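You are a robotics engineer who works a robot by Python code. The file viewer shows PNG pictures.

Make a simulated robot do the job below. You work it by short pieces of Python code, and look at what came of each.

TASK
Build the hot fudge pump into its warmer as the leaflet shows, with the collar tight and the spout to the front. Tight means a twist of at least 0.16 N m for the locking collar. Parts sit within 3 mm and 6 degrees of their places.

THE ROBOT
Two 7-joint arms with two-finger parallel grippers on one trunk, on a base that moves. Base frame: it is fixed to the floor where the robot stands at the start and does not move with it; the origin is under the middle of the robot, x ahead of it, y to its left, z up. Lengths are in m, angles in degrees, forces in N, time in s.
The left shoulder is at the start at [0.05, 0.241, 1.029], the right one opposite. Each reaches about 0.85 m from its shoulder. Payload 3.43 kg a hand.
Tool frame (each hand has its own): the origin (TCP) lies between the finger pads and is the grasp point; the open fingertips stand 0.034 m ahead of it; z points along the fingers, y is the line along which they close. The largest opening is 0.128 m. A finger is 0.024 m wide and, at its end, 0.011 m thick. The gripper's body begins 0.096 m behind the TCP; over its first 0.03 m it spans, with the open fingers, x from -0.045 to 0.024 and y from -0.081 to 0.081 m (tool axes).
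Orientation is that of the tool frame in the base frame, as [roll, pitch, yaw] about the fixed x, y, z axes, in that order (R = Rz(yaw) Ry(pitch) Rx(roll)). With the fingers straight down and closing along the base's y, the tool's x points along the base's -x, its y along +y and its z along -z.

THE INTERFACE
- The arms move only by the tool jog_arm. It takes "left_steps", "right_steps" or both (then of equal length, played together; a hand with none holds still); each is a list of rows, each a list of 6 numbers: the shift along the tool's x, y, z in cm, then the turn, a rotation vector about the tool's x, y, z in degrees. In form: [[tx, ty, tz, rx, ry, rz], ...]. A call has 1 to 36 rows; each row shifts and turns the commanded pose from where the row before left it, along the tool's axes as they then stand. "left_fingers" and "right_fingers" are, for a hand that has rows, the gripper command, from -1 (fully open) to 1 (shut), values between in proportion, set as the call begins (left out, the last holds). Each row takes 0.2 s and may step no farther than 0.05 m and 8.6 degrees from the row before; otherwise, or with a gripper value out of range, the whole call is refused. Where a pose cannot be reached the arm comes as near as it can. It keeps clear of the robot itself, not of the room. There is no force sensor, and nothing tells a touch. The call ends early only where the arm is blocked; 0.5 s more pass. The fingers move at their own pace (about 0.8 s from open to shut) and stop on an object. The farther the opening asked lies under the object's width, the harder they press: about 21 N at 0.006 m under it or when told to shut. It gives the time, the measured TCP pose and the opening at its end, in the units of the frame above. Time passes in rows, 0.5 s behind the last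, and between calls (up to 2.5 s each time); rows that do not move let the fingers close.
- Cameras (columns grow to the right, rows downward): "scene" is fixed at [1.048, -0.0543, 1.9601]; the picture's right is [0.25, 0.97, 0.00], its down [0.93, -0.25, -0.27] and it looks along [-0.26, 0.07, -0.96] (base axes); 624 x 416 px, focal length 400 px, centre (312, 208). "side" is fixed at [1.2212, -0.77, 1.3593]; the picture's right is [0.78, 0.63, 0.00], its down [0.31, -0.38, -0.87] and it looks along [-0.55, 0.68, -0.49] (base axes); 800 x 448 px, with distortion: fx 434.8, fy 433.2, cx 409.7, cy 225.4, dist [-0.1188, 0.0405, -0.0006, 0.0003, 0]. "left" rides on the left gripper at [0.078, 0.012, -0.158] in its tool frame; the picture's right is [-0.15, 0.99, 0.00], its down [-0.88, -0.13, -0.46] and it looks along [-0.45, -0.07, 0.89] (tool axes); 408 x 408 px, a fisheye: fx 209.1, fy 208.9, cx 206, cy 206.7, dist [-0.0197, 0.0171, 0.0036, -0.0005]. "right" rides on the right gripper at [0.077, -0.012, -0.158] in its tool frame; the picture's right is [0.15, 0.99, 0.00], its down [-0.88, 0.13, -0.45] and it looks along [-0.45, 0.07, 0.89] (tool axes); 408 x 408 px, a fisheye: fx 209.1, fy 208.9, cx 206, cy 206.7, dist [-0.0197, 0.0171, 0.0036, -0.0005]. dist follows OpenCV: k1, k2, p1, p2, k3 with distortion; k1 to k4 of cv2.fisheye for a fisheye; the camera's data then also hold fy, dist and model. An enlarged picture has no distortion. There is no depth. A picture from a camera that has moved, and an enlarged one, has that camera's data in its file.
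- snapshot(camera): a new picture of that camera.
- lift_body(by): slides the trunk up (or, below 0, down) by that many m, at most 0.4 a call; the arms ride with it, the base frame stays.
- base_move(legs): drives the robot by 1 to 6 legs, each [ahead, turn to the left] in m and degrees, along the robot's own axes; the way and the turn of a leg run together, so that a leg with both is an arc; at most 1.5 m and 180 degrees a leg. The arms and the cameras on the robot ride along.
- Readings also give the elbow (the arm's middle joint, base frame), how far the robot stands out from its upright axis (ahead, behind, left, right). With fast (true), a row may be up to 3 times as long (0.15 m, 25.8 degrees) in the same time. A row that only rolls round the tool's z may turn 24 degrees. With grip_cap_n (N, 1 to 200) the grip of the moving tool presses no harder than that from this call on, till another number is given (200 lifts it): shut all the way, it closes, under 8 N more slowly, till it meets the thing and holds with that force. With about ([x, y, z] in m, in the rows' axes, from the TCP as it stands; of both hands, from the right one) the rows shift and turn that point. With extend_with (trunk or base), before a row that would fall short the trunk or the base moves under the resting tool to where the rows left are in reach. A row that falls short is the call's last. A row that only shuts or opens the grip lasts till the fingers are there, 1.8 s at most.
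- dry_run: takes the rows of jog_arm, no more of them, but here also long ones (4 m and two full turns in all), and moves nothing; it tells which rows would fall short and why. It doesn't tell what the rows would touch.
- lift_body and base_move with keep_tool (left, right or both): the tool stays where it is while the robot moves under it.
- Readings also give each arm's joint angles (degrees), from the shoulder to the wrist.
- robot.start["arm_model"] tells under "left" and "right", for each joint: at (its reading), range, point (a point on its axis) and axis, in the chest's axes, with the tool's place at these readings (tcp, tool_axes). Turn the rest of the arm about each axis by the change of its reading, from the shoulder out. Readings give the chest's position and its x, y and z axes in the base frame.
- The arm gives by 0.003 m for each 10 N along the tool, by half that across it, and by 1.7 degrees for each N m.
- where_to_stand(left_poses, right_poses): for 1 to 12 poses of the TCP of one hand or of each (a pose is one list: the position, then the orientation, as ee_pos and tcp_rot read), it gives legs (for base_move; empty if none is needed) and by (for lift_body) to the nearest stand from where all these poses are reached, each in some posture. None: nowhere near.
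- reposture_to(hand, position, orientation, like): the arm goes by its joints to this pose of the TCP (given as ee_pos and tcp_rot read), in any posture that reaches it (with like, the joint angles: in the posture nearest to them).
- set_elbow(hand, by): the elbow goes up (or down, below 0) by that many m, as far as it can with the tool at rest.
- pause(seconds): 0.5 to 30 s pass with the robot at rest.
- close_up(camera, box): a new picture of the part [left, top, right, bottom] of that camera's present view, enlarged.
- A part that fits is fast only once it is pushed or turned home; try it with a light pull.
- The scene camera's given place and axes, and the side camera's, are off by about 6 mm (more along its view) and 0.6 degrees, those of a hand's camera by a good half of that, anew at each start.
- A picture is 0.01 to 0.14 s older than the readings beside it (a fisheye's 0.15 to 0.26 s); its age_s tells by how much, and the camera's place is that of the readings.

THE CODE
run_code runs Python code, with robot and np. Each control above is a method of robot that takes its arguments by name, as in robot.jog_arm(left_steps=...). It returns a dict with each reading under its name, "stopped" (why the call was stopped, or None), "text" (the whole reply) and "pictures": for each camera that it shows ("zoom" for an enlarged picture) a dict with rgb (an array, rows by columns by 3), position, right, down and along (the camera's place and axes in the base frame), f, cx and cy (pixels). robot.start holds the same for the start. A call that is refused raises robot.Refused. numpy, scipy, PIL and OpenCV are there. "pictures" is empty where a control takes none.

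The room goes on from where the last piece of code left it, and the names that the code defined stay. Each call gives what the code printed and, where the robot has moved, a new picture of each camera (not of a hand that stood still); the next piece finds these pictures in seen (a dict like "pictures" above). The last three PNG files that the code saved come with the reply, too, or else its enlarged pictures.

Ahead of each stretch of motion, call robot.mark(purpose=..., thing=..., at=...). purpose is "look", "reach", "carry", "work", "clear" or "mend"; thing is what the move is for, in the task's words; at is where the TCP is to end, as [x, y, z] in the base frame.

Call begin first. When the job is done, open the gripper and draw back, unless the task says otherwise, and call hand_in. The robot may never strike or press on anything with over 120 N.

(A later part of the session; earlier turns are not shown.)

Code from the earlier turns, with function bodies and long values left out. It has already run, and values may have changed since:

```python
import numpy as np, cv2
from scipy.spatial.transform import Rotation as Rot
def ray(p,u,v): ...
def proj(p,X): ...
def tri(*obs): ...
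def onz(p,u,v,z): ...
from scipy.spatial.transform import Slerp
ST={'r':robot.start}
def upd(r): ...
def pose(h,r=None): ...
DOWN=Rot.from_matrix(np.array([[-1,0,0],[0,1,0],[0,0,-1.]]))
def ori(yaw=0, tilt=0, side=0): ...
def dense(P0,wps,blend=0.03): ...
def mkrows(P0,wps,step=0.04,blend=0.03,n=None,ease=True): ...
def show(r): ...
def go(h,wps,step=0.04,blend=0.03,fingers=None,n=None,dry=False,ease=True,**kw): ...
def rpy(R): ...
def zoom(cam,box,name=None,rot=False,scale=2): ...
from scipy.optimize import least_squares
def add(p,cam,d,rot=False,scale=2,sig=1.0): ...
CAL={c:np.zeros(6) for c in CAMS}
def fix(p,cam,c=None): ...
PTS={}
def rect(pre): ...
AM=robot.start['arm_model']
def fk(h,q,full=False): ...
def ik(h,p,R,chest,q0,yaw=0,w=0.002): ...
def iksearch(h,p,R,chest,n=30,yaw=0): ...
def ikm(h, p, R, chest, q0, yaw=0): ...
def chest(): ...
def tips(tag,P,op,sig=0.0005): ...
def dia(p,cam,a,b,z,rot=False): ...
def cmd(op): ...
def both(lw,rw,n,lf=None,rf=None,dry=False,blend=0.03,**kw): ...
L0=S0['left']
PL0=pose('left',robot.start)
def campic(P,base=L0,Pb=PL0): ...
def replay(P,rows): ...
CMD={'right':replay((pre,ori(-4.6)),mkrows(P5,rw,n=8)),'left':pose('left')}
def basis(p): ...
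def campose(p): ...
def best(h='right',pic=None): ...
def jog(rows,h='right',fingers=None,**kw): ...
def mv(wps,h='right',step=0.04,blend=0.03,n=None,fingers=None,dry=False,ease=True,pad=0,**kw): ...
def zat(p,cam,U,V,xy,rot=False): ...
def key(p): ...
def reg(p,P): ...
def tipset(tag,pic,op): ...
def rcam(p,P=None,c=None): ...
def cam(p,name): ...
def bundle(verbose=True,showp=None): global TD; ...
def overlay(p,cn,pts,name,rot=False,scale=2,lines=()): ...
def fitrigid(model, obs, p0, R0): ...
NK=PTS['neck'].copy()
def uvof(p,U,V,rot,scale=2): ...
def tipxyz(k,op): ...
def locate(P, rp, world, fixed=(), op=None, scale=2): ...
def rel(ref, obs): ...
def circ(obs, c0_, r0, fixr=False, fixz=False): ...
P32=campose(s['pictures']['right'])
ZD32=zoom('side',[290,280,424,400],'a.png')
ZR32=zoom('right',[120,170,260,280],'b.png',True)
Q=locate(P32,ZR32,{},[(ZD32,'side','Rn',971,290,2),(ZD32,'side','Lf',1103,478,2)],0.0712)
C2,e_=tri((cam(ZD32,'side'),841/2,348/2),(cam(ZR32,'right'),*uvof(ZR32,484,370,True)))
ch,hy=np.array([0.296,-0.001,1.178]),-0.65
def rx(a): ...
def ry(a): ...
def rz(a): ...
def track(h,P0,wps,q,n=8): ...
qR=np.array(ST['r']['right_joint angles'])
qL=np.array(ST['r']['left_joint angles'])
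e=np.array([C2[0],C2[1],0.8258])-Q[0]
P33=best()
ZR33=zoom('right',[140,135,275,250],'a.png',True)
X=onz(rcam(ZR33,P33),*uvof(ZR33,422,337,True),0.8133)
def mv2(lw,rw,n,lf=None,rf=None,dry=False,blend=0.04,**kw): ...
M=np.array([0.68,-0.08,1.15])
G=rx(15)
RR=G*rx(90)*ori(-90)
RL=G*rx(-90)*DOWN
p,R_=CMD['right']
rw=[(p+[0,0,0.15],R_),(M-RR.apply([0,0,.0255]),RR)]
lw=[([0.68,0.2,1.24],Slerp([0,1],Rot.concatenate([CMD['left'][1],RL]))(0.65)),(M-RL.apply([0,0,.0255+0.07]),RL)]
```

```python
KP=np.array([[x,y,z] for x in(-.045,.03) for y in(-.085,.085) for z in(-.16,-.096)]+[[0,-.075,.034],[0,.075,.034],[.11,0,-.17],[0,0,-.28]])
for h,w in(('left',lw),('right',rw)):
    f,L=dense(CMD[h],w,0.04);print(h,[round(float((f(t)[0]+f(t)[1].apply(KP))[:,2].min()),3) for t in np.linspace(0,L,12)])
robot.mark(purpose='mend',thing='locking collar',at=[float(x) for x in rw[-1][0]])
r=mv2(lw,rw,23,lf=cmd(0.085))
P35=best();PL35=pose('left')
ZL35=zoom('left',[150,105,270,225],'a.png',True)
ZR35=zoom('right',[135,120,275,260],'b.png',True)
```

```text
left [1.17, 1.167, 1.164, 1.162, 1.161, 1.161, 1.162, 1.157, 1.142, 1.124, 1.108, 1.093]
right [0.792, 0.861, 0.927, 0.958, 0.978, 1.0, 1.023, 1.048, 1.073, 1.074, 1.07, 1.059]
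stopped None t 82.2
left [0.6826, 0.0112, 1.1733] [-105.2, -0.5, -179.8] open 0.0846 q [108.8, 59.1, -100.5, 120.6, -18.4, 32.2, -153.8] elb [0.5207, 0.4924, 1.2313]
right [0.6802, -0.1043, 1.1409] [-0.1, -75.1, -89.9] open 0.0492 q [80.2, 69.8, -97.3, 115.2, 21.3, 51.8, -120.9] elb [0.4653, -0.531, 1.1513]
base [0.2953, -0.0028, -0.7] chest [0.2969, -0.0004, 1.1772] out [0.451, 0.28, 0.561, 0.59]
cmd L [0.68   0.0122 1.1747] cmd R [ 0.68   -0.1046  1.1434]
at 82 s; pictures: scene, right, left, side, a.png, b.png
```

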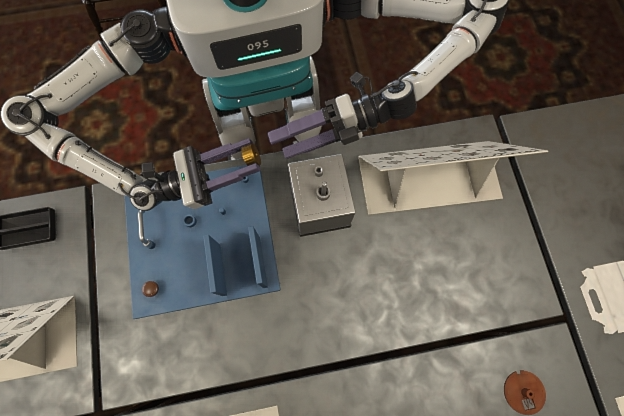

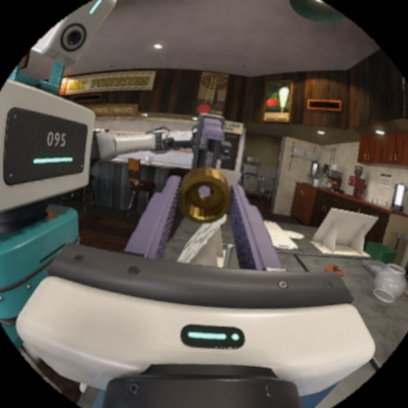

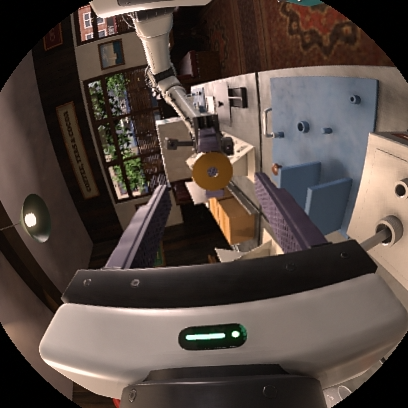

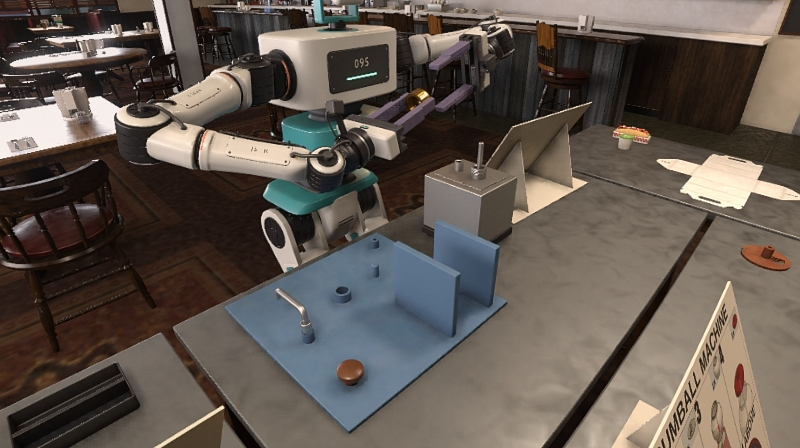

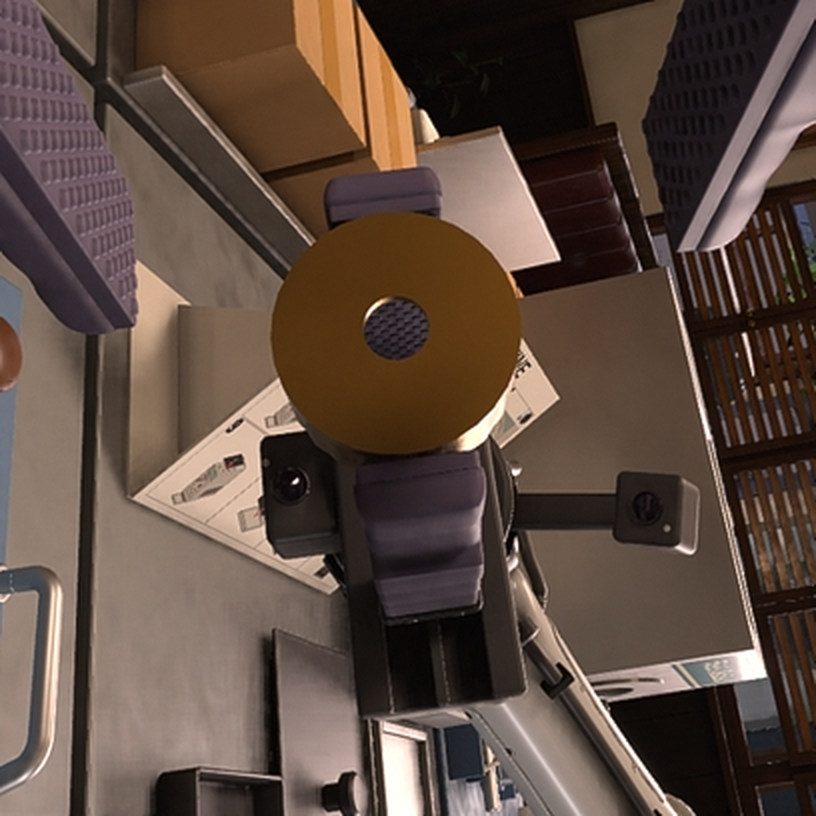

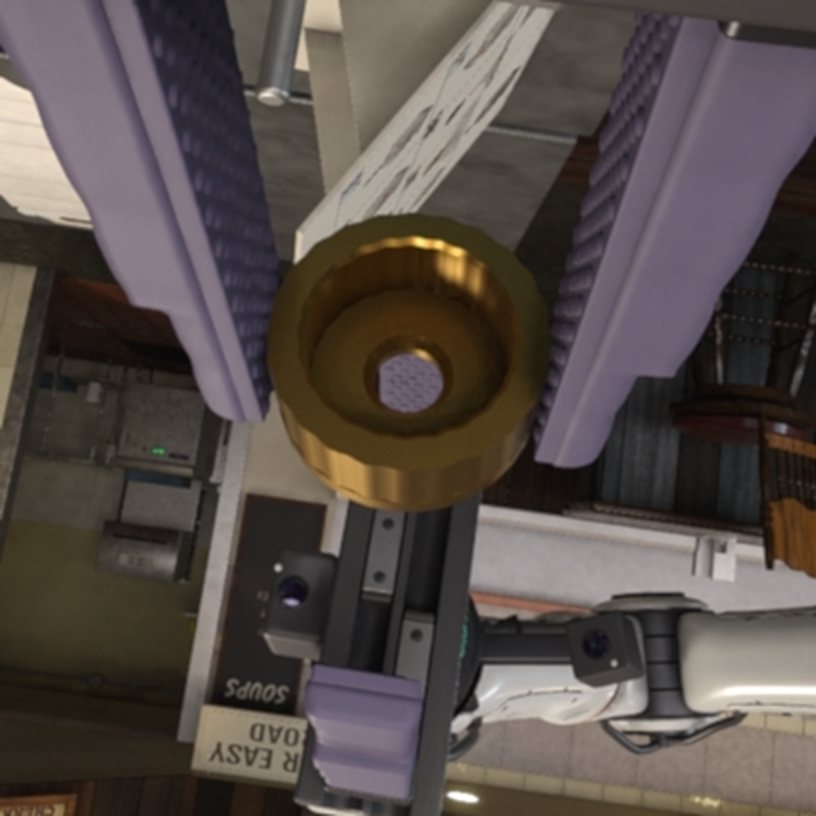

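```python
LTC=Rot.concatenate([P[1].inv()*basis(z) for P,z in[(PL0,L0),(PL35,ZL35)]]).mean();LTT=np.array([0.078,0.012,-0.158])
def lcampose(p):
    R=basis(p)*LTC.inv();return p['position']-R.apply(LTT),R
LCAL=CAL['left'].copy()
def lcam(p,P,c=None):
    q=dict(p);q['position']=P[0]+P[1].apply(LTT);q['right'],q['down'],q['along']=(P[1]*LTC).as_matrix().T
    return fix(q,'left',LCAL if c is None else c)
I=(np.zeros(3),Rot.identity())
tl={'Ln':(135,326),'Rn':(679,251)}
for k,v in tl.items():print(k,(408-proj(lcam(ZL35,I),tipxyz(k,0.0846))[0])*2,v)
def f(c):
    return np.r_[np.concatenate([proj(lcam(ZL35,I,c),tipxyz(k,0.0846))[0]-uvof(ZL35,*v,True) for k,v in tl.items()]),(c-CAL['left'])/np.array([.002]*3+[.001]*3)]
s_=least_squares(f,CAL['left'],x_scale=.001);LCAL=s_.x;print(LCAL[:3]*1000,np.degrees(LCAL[3:]),np.round(s_.fun,1))
CLb=lcampose(ZL35);PLb=((PL35[0]+CLb[0])/2,Rot.concatenate([PL35[1],CLb[1]]).mean())
face=P35[0]+P35[1].apply([-0.0025,0,0.0381])
ft=PLb[1].inv().apply(face-PLb[0]);print('face by readings, left tool',ft,'axis',PLb[1].inv().apply(P35[1].apply([0,0,-1])))
print('by picture',onz(lcam(ZL35,I),*uvof(ZL35,396,328,True),ft[2]),'dia',np.linalg.norm(onz(lcam(ZL35,I),*uvof(ZL35,271,335,True),ft[2])-onz(lcam(ZL35,I),*uvof(ZL35,522,325,True),ft[2])))
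```

```text
Ln [142.2862 313.0262] (135, 326)
Rn [680.6398 238.3956] (679, 251)
[-5.2511 -0.2065  2.3605] [ 0.0422 -0.2667 -0.1753] [-0.3 -0.1  0.3  0.2 -0.3  0.9  0.8 -0.1 -0.  -0.1]
face by readings, left tool [0.0022 0.0037 0.0825] axis [ 0.0021 -0.0055  1.    ]
by picture [0.0022 0.0024 0.0825] dia 0.04913118051089796
at 82 s; pictures: none, as the robot has not moved
```

```python
p,R_=CMD['left']
tg=p+R_.apply([0.0022,0.003,0.0697])
robot.mark(purpose='mend',thing='locking collar',at=[float(x) for x in tg])
r=mv([(p+R_.apply([0.0022,0.003,0.03]),R_),(tg,R_)],h='left',n=6,blend=0.01)
ZL36=zoom('left',[150,140,270,260],'a.png',True)
ZS36=zoom('scene',[205,120,295,185],'b.png')
```

```text
stopped None t 84.0 open 0.0846 q [105.9, 47.5, -101.2, 120.1, -22.0, 20.7, -151.1]
 cmd [ 0.6778 -0.0543  1.1538] best [ 0.6814 -0.053   1.1515] diff mm [ 3.6  1.3 -2.3] rot diff [0.2 0.6 0.2] rpy [-105.2   -0.6 -179.8]
at 84 s; pictures: scene, left, side, a.png, b.png
```

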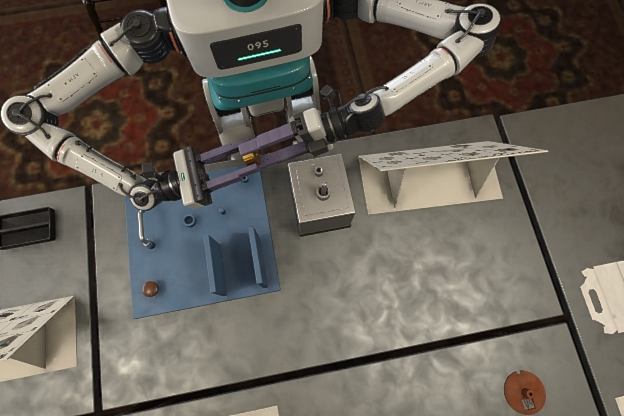

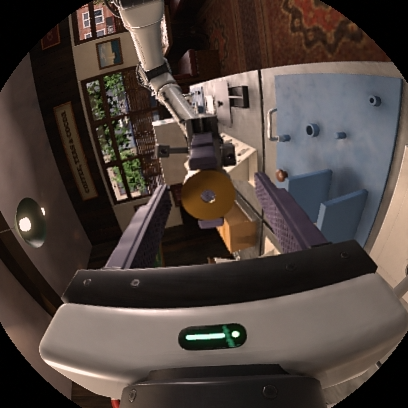

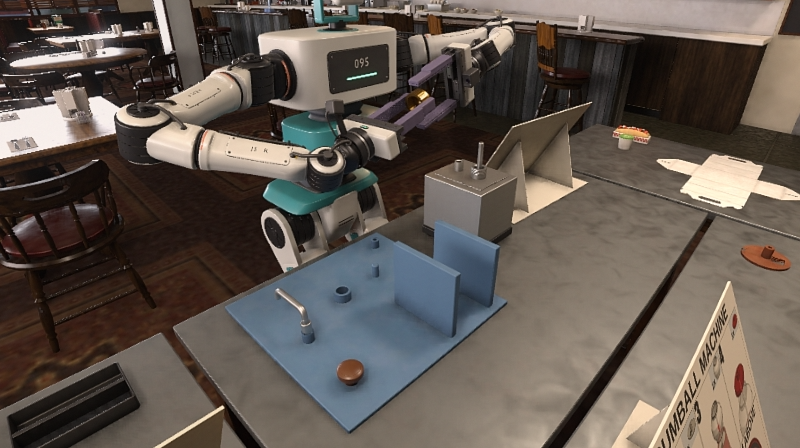

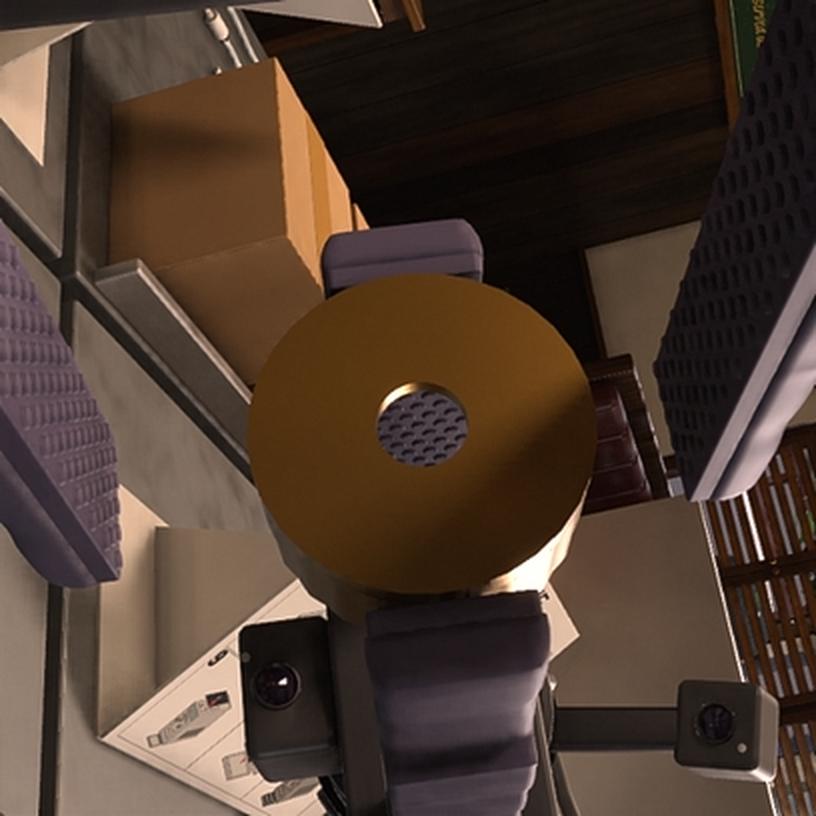

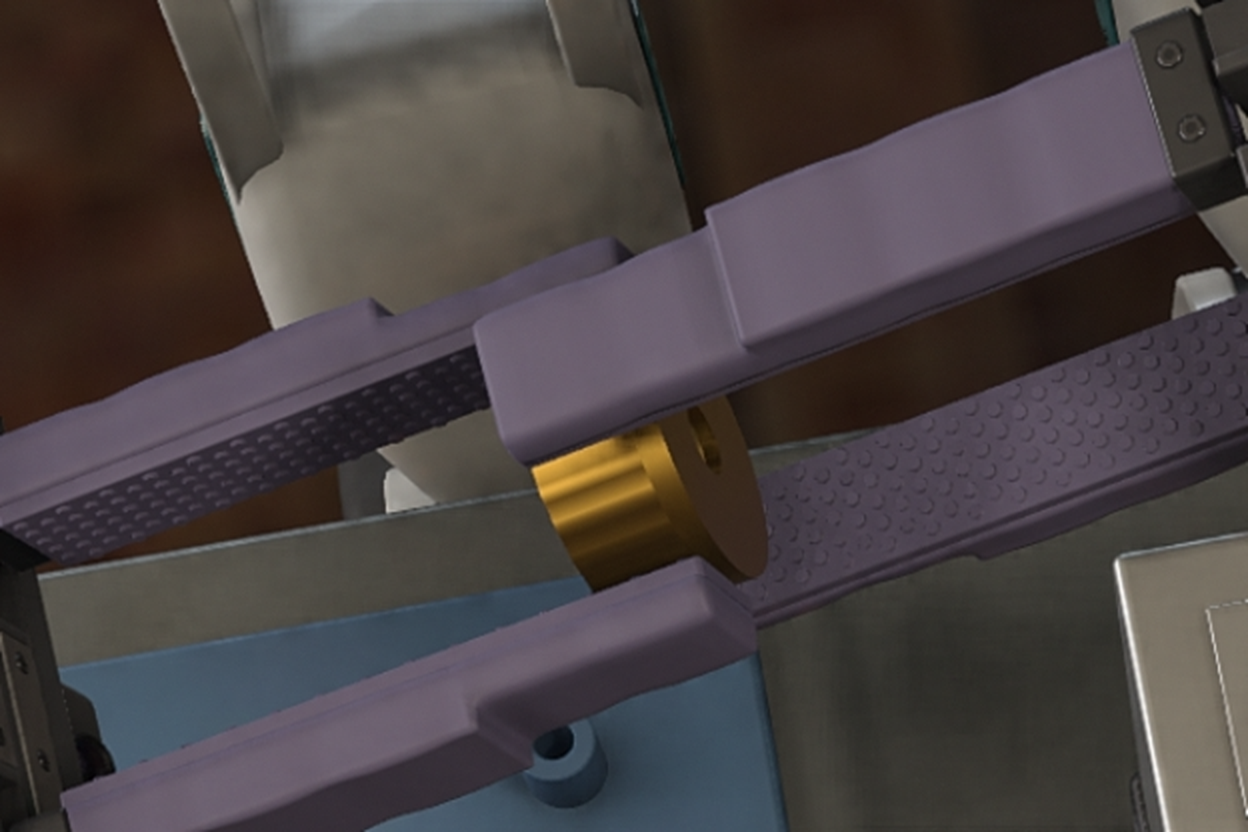

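```python
c=lcam(ZL36,I)
for z in(0.011,0.013,0.015):
    print(z,onz(c,*uvof(ZL36,422,424,True),z),np.linalg.norm(onz(c,*uvof(ZL36,248,438,True),z)-onz(c,*uvof(ZL36,597,420,True),z)))
X=onz(c,*uvof(ZL36,422,424,True),0.013)
if np.abs(X[:2]).max()>0.0008:
    jog([[X[0]*100,X[1]*100,0,0,0,0]],h='left')
r=jog([[0]*6],h='left',fingers=1)
if 0.046<r['left_opening']<0.052:
    r=jog([[0]*6],h='right',fingers=cmd(0.075))
PL37=pose('left')
ZL37=zoom('left',[160,150,260,250],'a.png',True)
```

```text
0.011 [ 0.0033 -0.0031  0.011 ] 0.04802532206546565
0.013 [ 0.0024 -0.0032  0.013 ] 0.04860115673900799
0.015 [ 0.0015 -0.0034  0.015 ] 0.04917699141255034
stopped None t 84.7 open 0.0846 q [106.6, 47.5, -101.4, 120.6, -22.1, 20.2, -150.4]
 cmd [ 0.6754 -0.0551  1.1569] best [ 0.6785 -0.0543  1.1545] diff mm [ 3.1  0.8 -2.4] rot diff [0.2 0.6 0.3] rpy [-105.2   -0.6 -179.7]
stopped None t 86.0 open 0.0489 q [106.5, 47.5, -101.4, 120.6, -22.1, 20.2, -150.5]
 cmd [ 0.6754 -0.0551  1.1569] best [ 0.6785 -0.0543  1.1542] diff mm [ 3.1  0.8 -2.7] rot diff [0.2 0.6 0.2] rpy [-105.2   -0.6 -179.8]
stopped None t 86.8 open 0.0752 q [80.3, 69.8, -97.3, 115.1, 21.2, 51.8, -120.7]
 cmd [ 0.68   -0.1046  1.1434] best [ 0.6804 -0.1045  1.141 ] diff mm [ 0.4  0.1 -2.4] rot diff [-0.24  0.02 -0.03] rpy [ -0.08 -75.24 -89.96]
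at 87 s; pictures: scene, right, left, side, a.png
```

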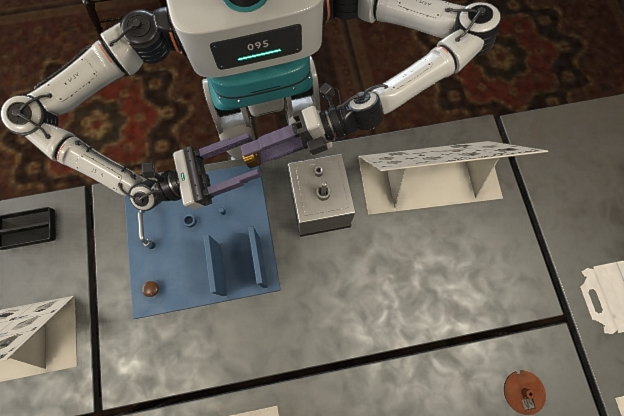

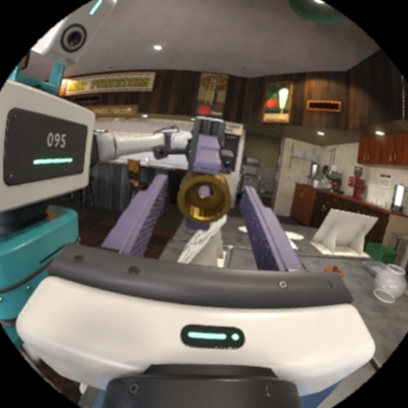

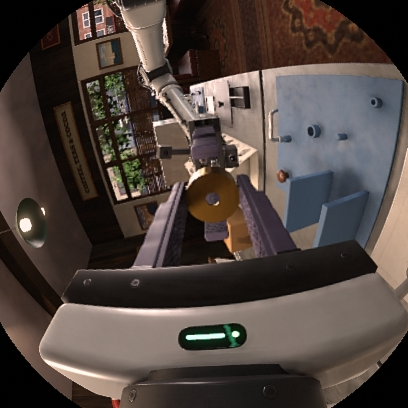

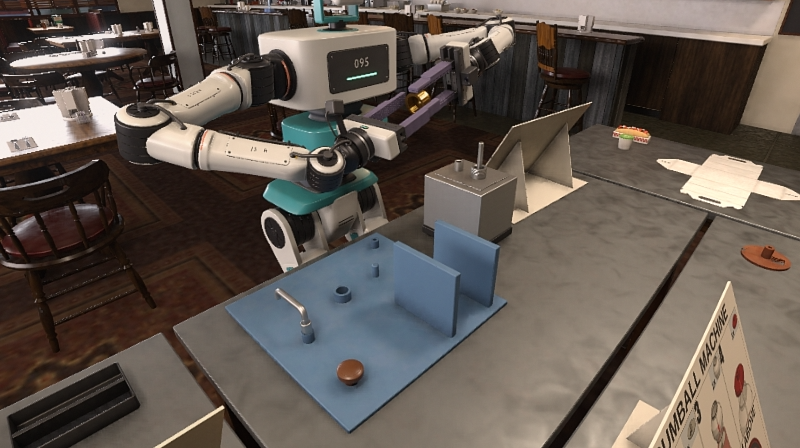

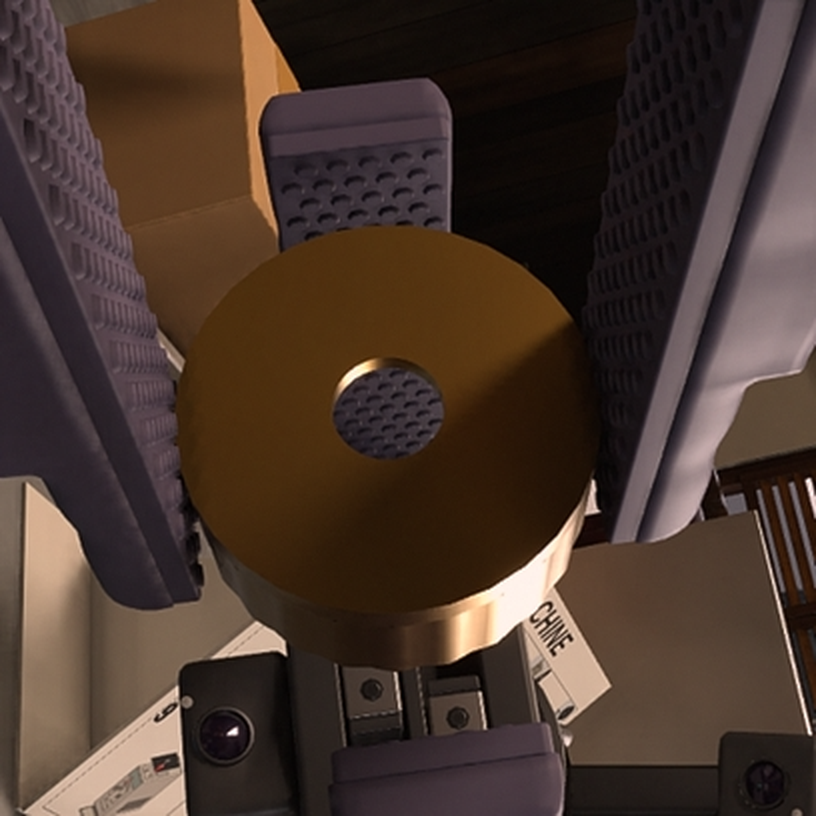

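```python
c=lcam(ZL37,I)
CT=circ_pts=[(389,225),(177,420),(400,613),(601,425),(250,262),(540,275),(235,550),(545,548)]
def circ_c(c,p,pts_,c0_,r0):
    rays=[ray(c,*uvof(p,U,V,True)) for U,V in pts_]
    def f(x):
        return [1000*(np.linalg.norm((o+d_*(x[2]-o[2])/d_[2])[:2]-x[:2])-r0) for o,d_ in rays]
    s=least_squares(f,c0_,x_scale=.001);print(s.x,np.round(s.fun,2));return s.x
circ_c(c,ZL37,CT,[0,0,.014],0.0248);print(onz(c,*uvof(ZL37,387,408,True),0.0145))
ZD38=zoom('side',[445,130,515,185],'b.png',scale=1)
ZS38=zoom('scene',[290,160,360,210],'c.png',scale=1)
def aim(az,el,up=True):
    z=np.array([np.cos(np.radians(az))*np.cos(np.radians(el)),np.sin(np.radians(az))*np.cos(np.radians(el)),np.sin(np.radians(el))])
    x=np.array([0,0,1.])-z*z[2];x/=np.linalg.norm(x)
    return Rot.from_matrix(np.stack([x,np.cross(z,x),z],1))
CMD['left']=(pose('left')[0],Rot.from_rotvec(np.radians([0.2,0.6,0.2]))*CMD['left'][1])
pl,Rl_=CMD['left'];pr,Rr_=CMD['right']
a0=pl+Rl_.apply([0,0,-0.045]);a1=np.array([NK[0],NK[1],1.125])
sl=Slerp([0,1],Rot.concatenate([Rl_,ori(0)]))
lw=[(a0,Rl_)]+[(a0+(a1-a0)*t+[0,0,0.035*np.sin(np.pi*t)],sl(min(1,t*1.25))*rz(-268*t)) for t in np.linspace(0,1,9)[1:]]
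rw=[(pr+Rr_.apply([0,0,-0.05]),Rr_),([0.66,-0.20,1.07],aim(76,-17))]
lr=mkrows(CMD['left'],lw,n=21);rr=mkrows(CMD['right'],rw,n=9)+[[0.]*6]*12
print(np.round(lr,1)[:5],np.linalg.norm(np.array(lr)[:,3:],axis=1).max())
print(robot.dry_run(left_steps=lr,right_steps=rr)['text'])
```

```text
[-0.0022  0.0002  0.0148] [-0.52 -0.34  0.34 -0.2   0.75  0.14 -0.28  0.06]
[-0.0016  0.0005  0.0145]
[[ -0.   -0.   -4.   -0.3  -0.1  -1. ]
 [ -0.3  -0.2  -1.   -4.3  -1.3 -12.7]
 [ -0.3  -0.3  -0.5  -4.6  -1.4 -13.5]
 [ -0.3  -0.3  -0.5  -3.8  -2.7 -13.5]
 [ -0.3  -0.3  -0.5  -3.1  -3.7 -13.5]] 14.35357537198169
every row is in reach
at 87 s; pictures: scene, side, b.png, c.png
```

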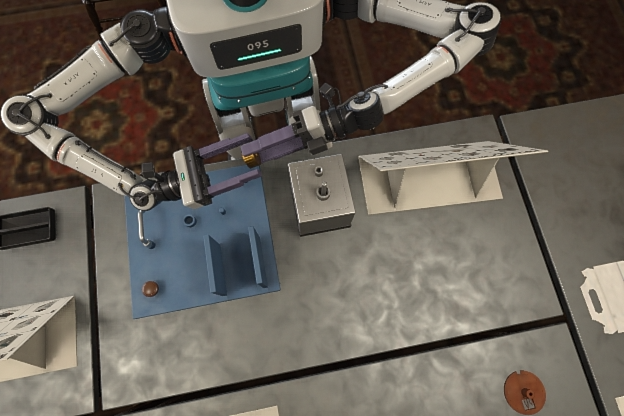

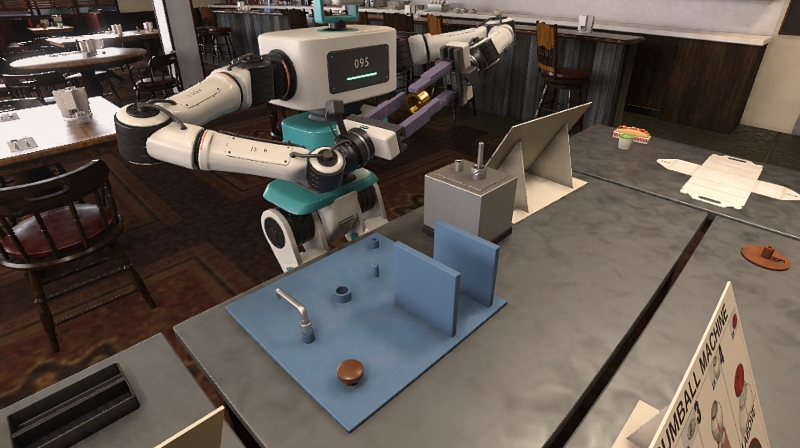

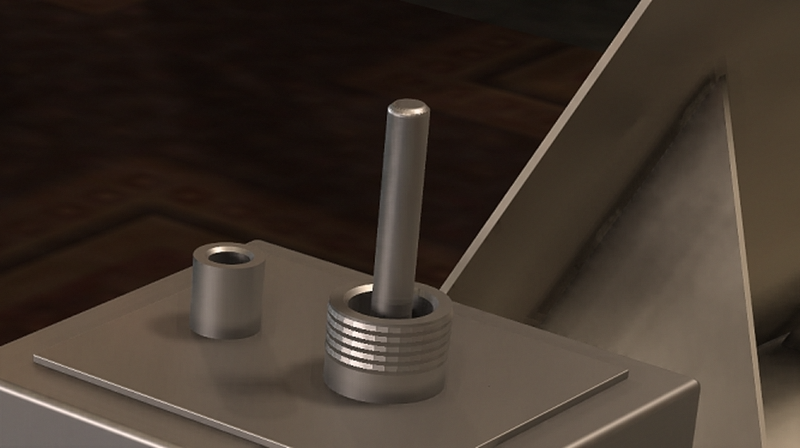

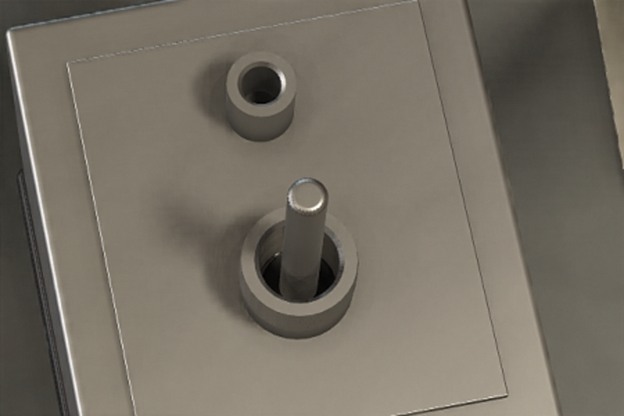

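```python
RT=rel(NK,[(ZD38,'side',(408,105),(391,302),1),(ZS38,'scene',(307,194),(299.5,260),1)])
CO=np.array([-0.002,0.0003,0.0147])
robot.mark(purpose='carry',thing='locking collar',at=[float(NK[0]),float(NK[1]),1.0])
r=mv2([(a0,Rl_)],[(pr+Rr_.apply([0,0,-0.04]),Rr_)],3)
RF=lw[-1][1];a1=np.array([RT[0],RT[1],1.115])-RF.apply([CO[0],CO[1],0])
lw=[(a0+(a1-a0)*t+[0,0,0.04*np.sin(np.pi*t)],sl(min(1,t*1.25))*rz(-268*t)) for t in np.linspace(0,1,9)[1:]]
lr=mkrows(CMD['left'],lw,n=20);rr=mkrows(CMD['right'],rw[1:],n=8)+[[0.]*6]*12
f,L=dense(CMD['left'],lw,0.03);print([round(float((f(t)[0]+f(t)[1].apply(np.r_[KP[:8],[[0,-.045,.04],[0,.045,.04]],KP[10:]]))[:,2].min()),3) for t in np.linspace(0,L,14)])
if 'every row' in robot.dry_run(left_steps=lr,right_steps=rr)['text']:
    r=upd(robot.jog_arm(left_steps=lr,right_steps=rr,fast=True));CMD['left']=replay(CMD['left'],lr);CMD['right']=replay(CMD['right'],rr);print(r['text']);print(CMD['left'][0],rpy(CMD['left'][1]))
```

```text
ref shift side [-0.7 -0. ]
 ref shift scene [-1.1  0.7]
X [0.7478 0.0695 1.0377] minus ref mm [-0.39  0.3  59.8 ] miss [0.04 0.04]
stopped None t 87.9
left [0.6765, -0.0102, 1.1646] [-105.2, -0.6, -179.8] open 0.0491 q [106.5, 55.8, -99.1, 121.9, -22.0, 27.7, -150.7] elb [0.5347, 0.4821, 1.2284]
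right [0.6802, -0.1418, 1.1316] [-0.5, -75.1, -89.6] open 0.0752 q [79.0, 73.8, -97.4, 112.1, 18.7, 58.6, -118.8] elb [0.4454, -0.5364, 1.157]
base [0.2954, -0.0028, -0.7] chest [0.297, -0.0005, 1.1772] out [0.451, 0.28, 0.548, 0.597]
cmd L [ 0.6786 -0.0109  1.1659] cmd R [ 0.68   -0.1433  1.133 ]
[1.109, 1.117, 1.127, 1.139, 1.15, 1.147, 1.135, 1.127, 1.121, 1.116, 1.111, 1.101, 1.089, 1.075]
clock: 92.5
left_ee_pos: [0.7486, 0.069, 1.1148]
left_tcp_rot: [180.0, -0.1, 87.8]
left_opening: 0.0491
left_joint angles: [141.9, 12.0, -130.5, 87.7, -36.5, 75.8, 137.8]
left_elbow: [0.5497, 0.2871, 1.4071]
right_ee_pos: [0.6611, -0.1975, 1.0689]
right_tcp_rot: [179.7, -73.0, 76.2]
right_opening: 0.0752
right_joint angles: [87.5, 94.0, -95.5, 125.3, -22.0, 45.0, -82.4]
right_elbow: [0.3388, -0.5542, 1.1745]
left joints allow a turn about the tool's z of: [330.0, -40.0]
right joints allow a turn about the tool's z of: [250.0, -90.0]
trunk travel left (down, up): [-0.348, 0.053]
robot x, y, heading: [0.2954, -0.0028, -0.7]
stands out: [0.516, 0.28, 0.36, 0.613]
chest position: [0.2964, -0.0018, 1.1765]
chest axes: [[0.9999, -0.0112, 0.0], [0.0112, 0.9999, 0.0], [0.0, 0.0, 1.0]]
[0.7476 0.0716 1.115 ] [-179.99999999999994, 0.0, 88.00000000000007]
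at 92 s; pictures: scene, right, left, side
```

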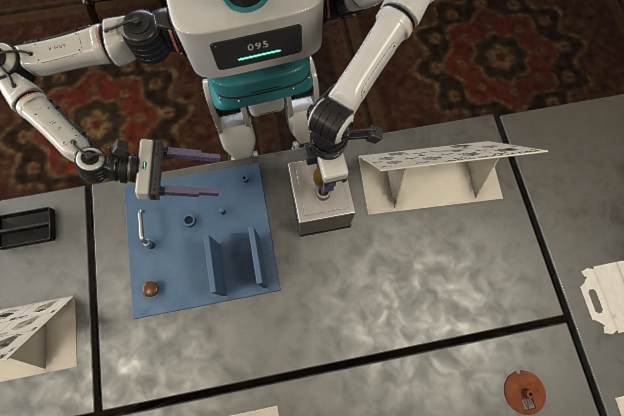

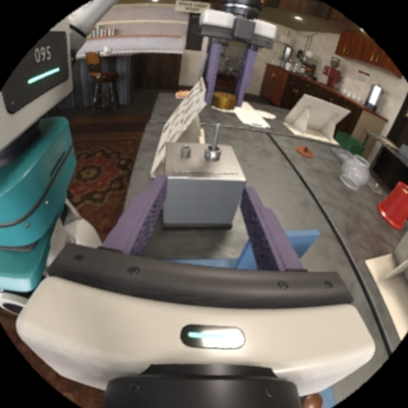

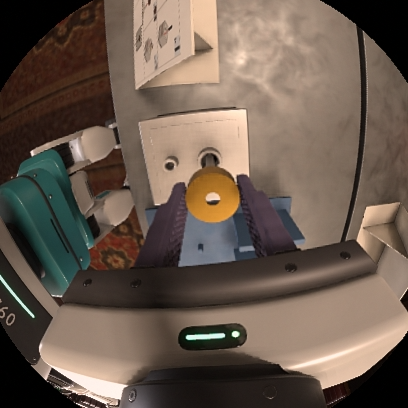

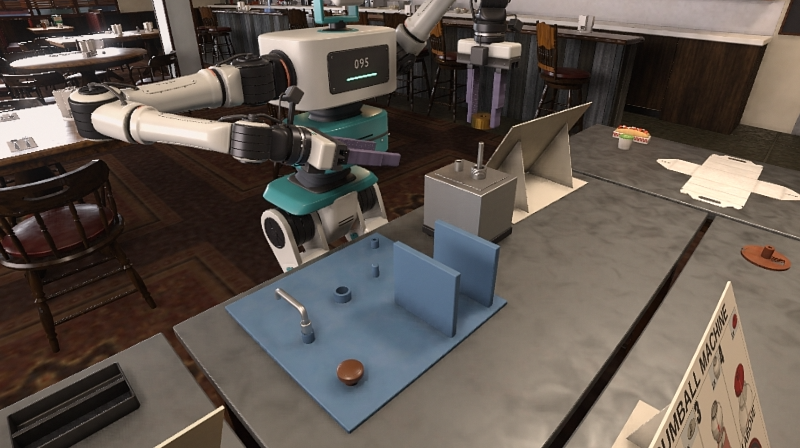

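```python
p,R_=CMD['left']
r=mv([([p[0]-0.0008,p[1]+0.002,1.0615],R_)],h='left',n=5)
PL39=pose('left')
ZL39=zoom('left',[150,120,260,230],'a.png',True)
ZD39=zoom('side',[430,115,530,190],'b.png')
ZR39=zoom('right',[175,100,250,175],'c.png',False)
```

```text
stopped None t 93.9 open 0.0491 q [138.6, 12.3, -132.9, 93.2, -39.8, 68.1, 139.8]
 cmd [0.7468 0.0736 1.0615] best [0.7477 0.0733 1.0634] diff mm [ 0.9 -0.3  1.9] rot diff [ 0.1  0.1 -0.3] rpy [-179.9   -0.1   87.7]
at 94 s; pictures: scene, left, side, a.png, b.png, c.png
```

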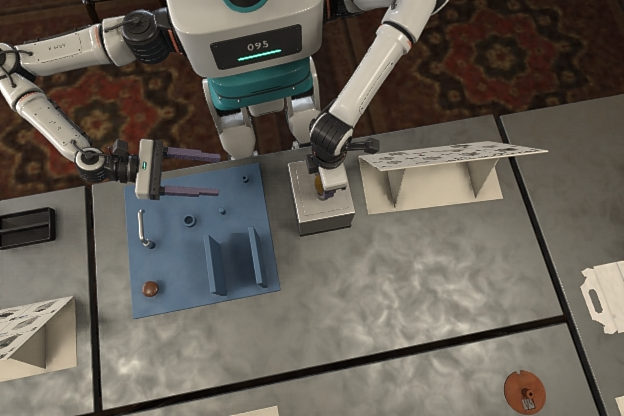

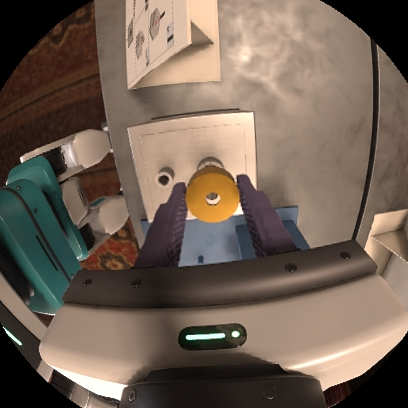

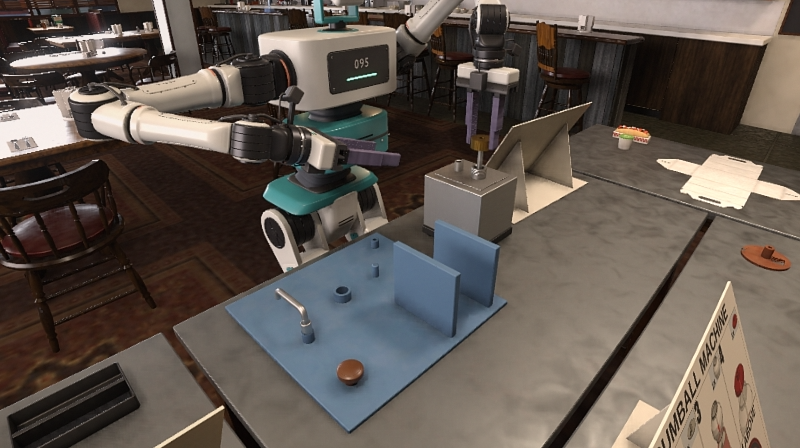

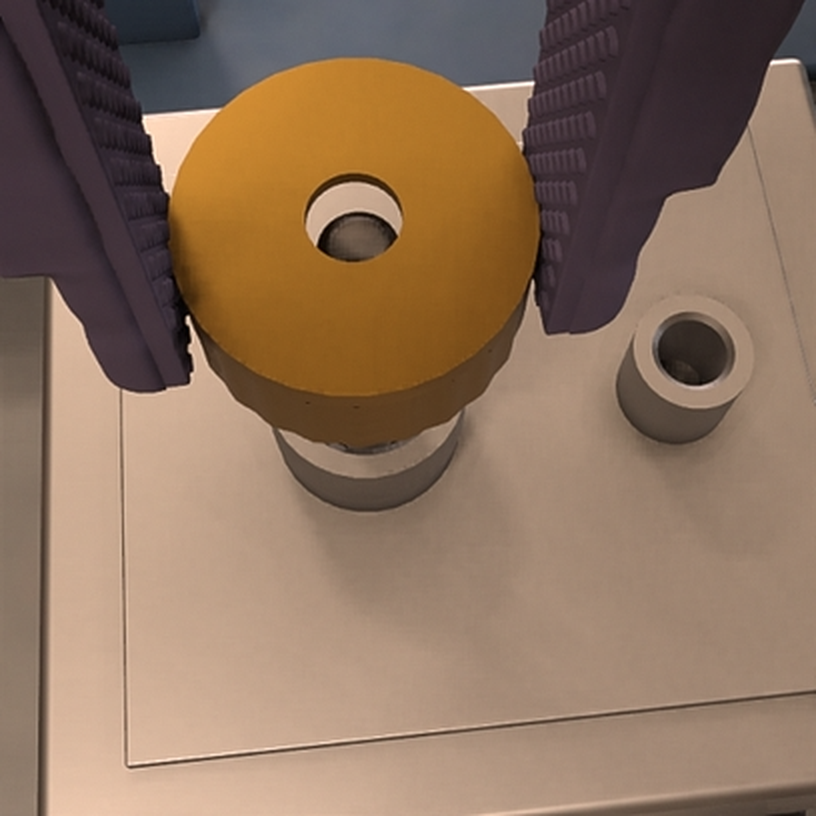

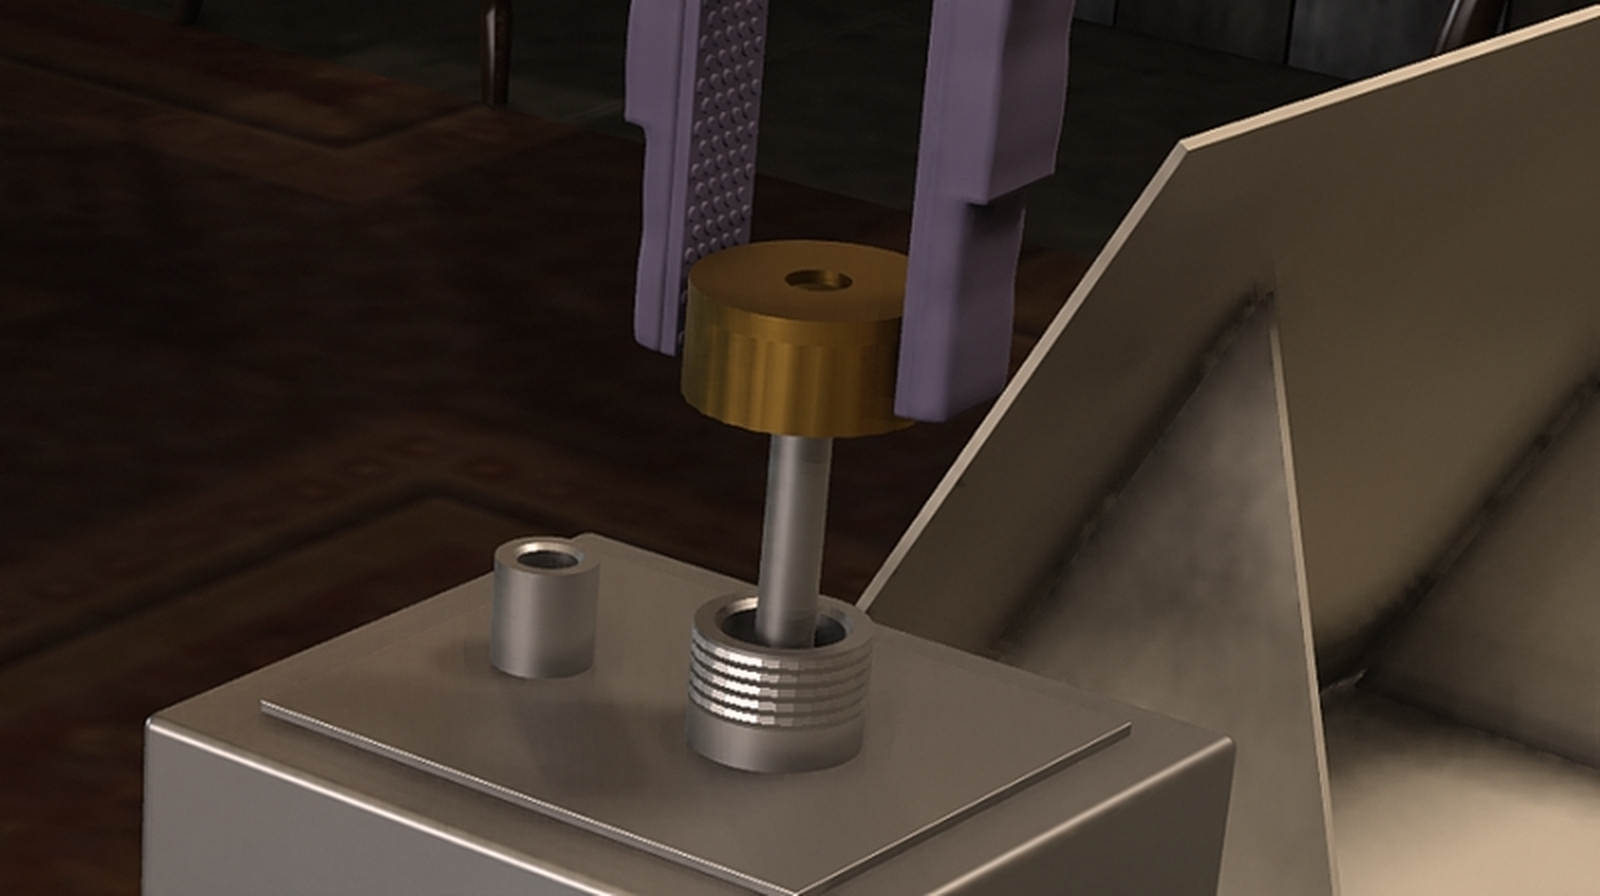

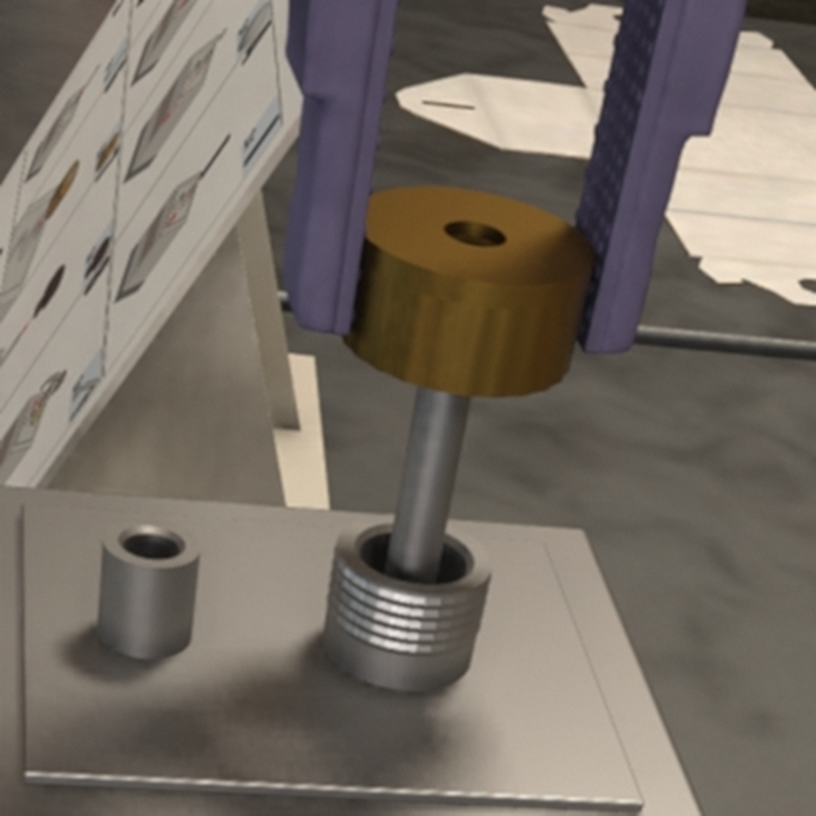

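```python
fl=lambda U,V:(816-U,816-V)
X=rel(NK,[(ZD39,'side',(818,280),(783,623),2),(ZR39,'right',fl(475,234),fl(413,559),2)])
print('hole minus rod top',(X-RT)*1000)
c=lcam(ZL39,I);h_=onz(c,*uvof(ZL39,354,217,True),0.0147);t_=onz(c,*uvof(ZL39,357,243,True),0.0147+X[2]-RT[2]);print(h_,t_,PL39[1].apply(h_-t_)*1000)
```

```text
ref shift side [-0.1  0.5]
 ref shift right [-1.9  1.2]
X [0.749  0.0699 1.05  ] minus ref mm [ 0.8   0.61 72.04] miss [0.93 0.93]
hole minus rod top [ 1.1934  0.3108 12.2351]
[-0.0016  0.0003  0.0147] [-0.0033 -0.0001  0.0269] [ 0.4308  1.6055 12.2373]
at 94 s; pictures: none, as the robot has not moved
```

```python
p,R_=CMD['left'];e=np.array([-0.0006,-0.0011,0])
r=mv([(p+e+[0,0,-0.004],R_),(p+e+[0,0,-0.02],R_)],h='left',n=4,blend=0.002,ease=False)
d=best('left')[0][2]-CMD['left'][0][2]
if d<0.0045:
    r=mv([(p+e+[0.0002,0,-0.043],R_)],h='left',n=3,ease=False)
ZD40=zoom('side',[440,130,520,185],'b.png',scale=1)
ZR40=zoom('right',[178,115,246,180],'c.png',False)
```

```text
stopped None t 95.1 open 0.0491 q [137.0, 11.8, -133.8, 94.6, -41.1, 65.1, 141.0]
 cmd [0.7462 0.0725 1.0415] best [0.746  0.0709 1.0431] diff mm [-0.2 -1.6  1.6] rot diff [ 0.1 -0.  -0.3] rpy [180.   -0.1  87.7]
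stopped None t 96.1 open 0.0491 q [135.0, 11.2, -135.1, 95.9, -42.7, 61.7, 142.0]
 cmd [0.7464 0.0725 1.0185] best [0.7479 0.0705 1.0174] diff mm [ 1.5 -2.  -1.1] rot diff [ 0.1 -0.  -0.3] rpy [180.   -0.1  87.7]
at 96 s; pictures: scene, left, side, b.png, c.png
```

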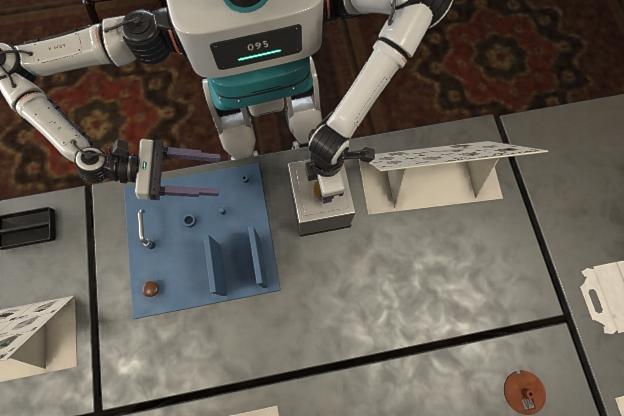

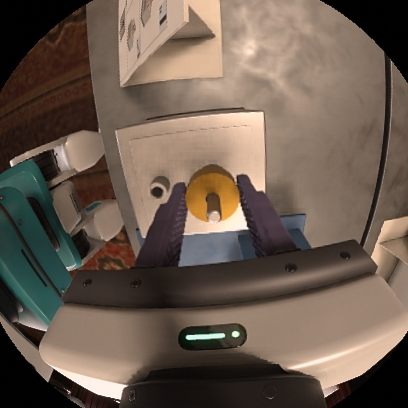

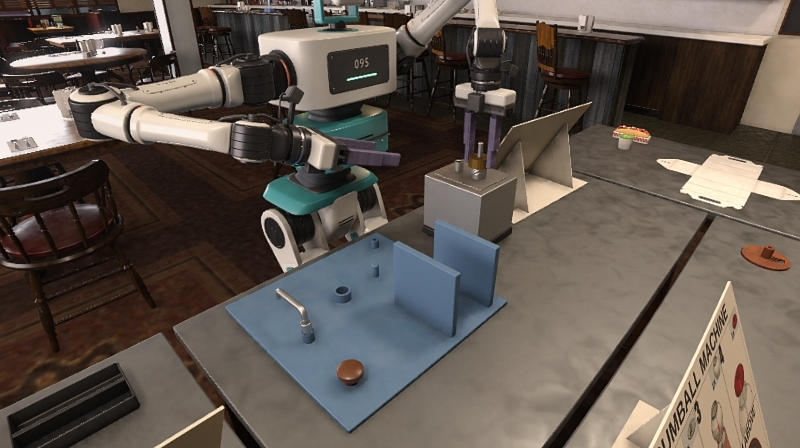

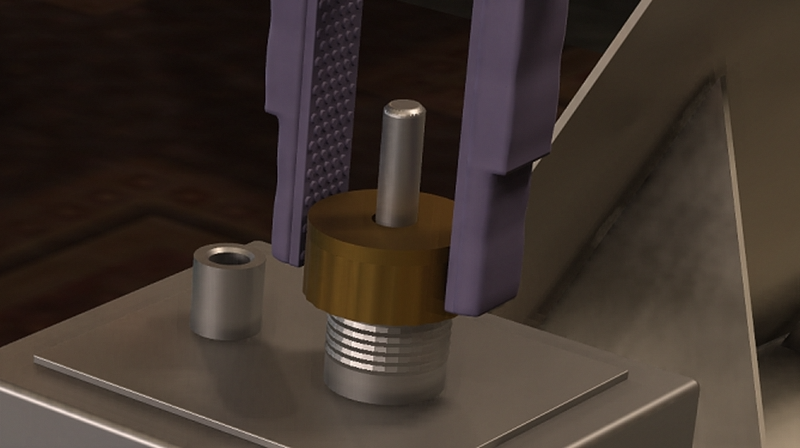

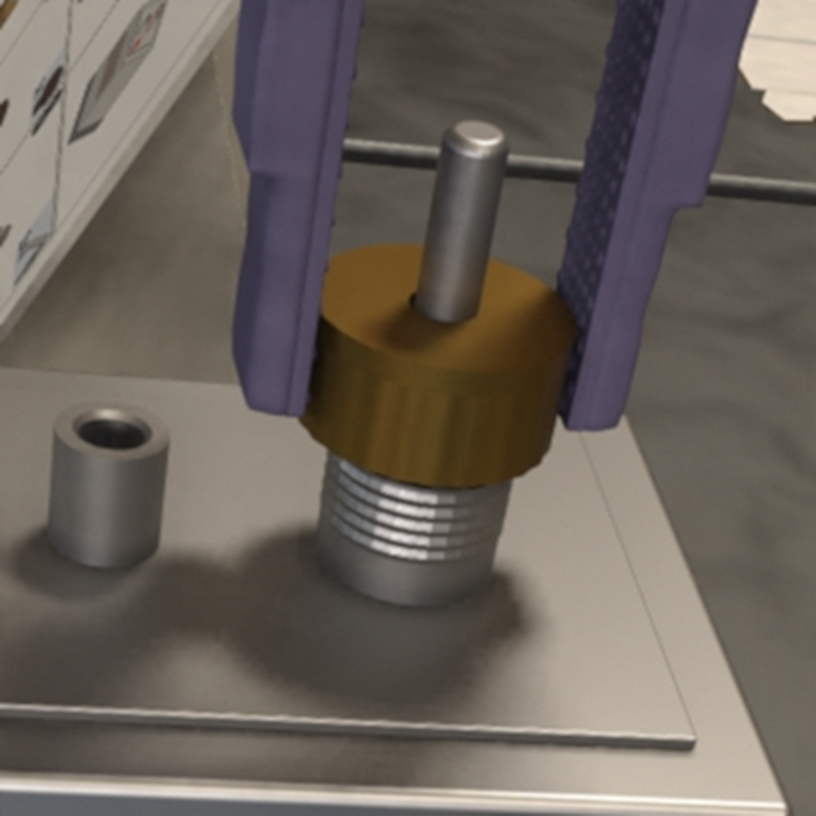

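```python
X=rel(NK,[(ZD40,'side',(395,220),(391,302),1),(ZR40,'right',fl(446,307),None,2)])
print((816-proj(cam(ZR40,'right'),PTS['sock'])*0-0), proj(cam(ZR40,'right'),PTS['sock'])*2,'seen (111,426)')
p,R_=CMD['left'];e=np.array([0.0012,0.0003,0])
r=mv([(p+e+[0,0,-0.002],R_),(p+e+[0,0,-0.011],R_)],h='left',n=4,blend=0.001,ease=False)
ZD41=zoom('side',[440,130,520,185],'b.png',scale=1)
ZR41=zoom('right',[178,115,246,180],'c.png',False)
```

```text
ref shift side [-0.6  0.1]
X [0.7482 0.0684 1.0057] minus ref mm [-0.02 -0.83 27.78] miss [2.08 2.08]
[[816. 816.]] [[108.0667 441.2453]] seen (111,426)
stopped None t 97.3 open 0.0489 q [134.1, 10.9, -135.8, 96.3, -43.4, 60.2, 142.4]
 cmd [0.7476 0.0728 1.0075] best [0.7474 0.0709 1.0076] diff mm [-0.2 -1.9  0.1] rot diff [ 0.1 -0.  -0.2] rpy [180.   -0.1  87.8]
at 97 s; pictures: scene, left, side, b.png, c.png
```

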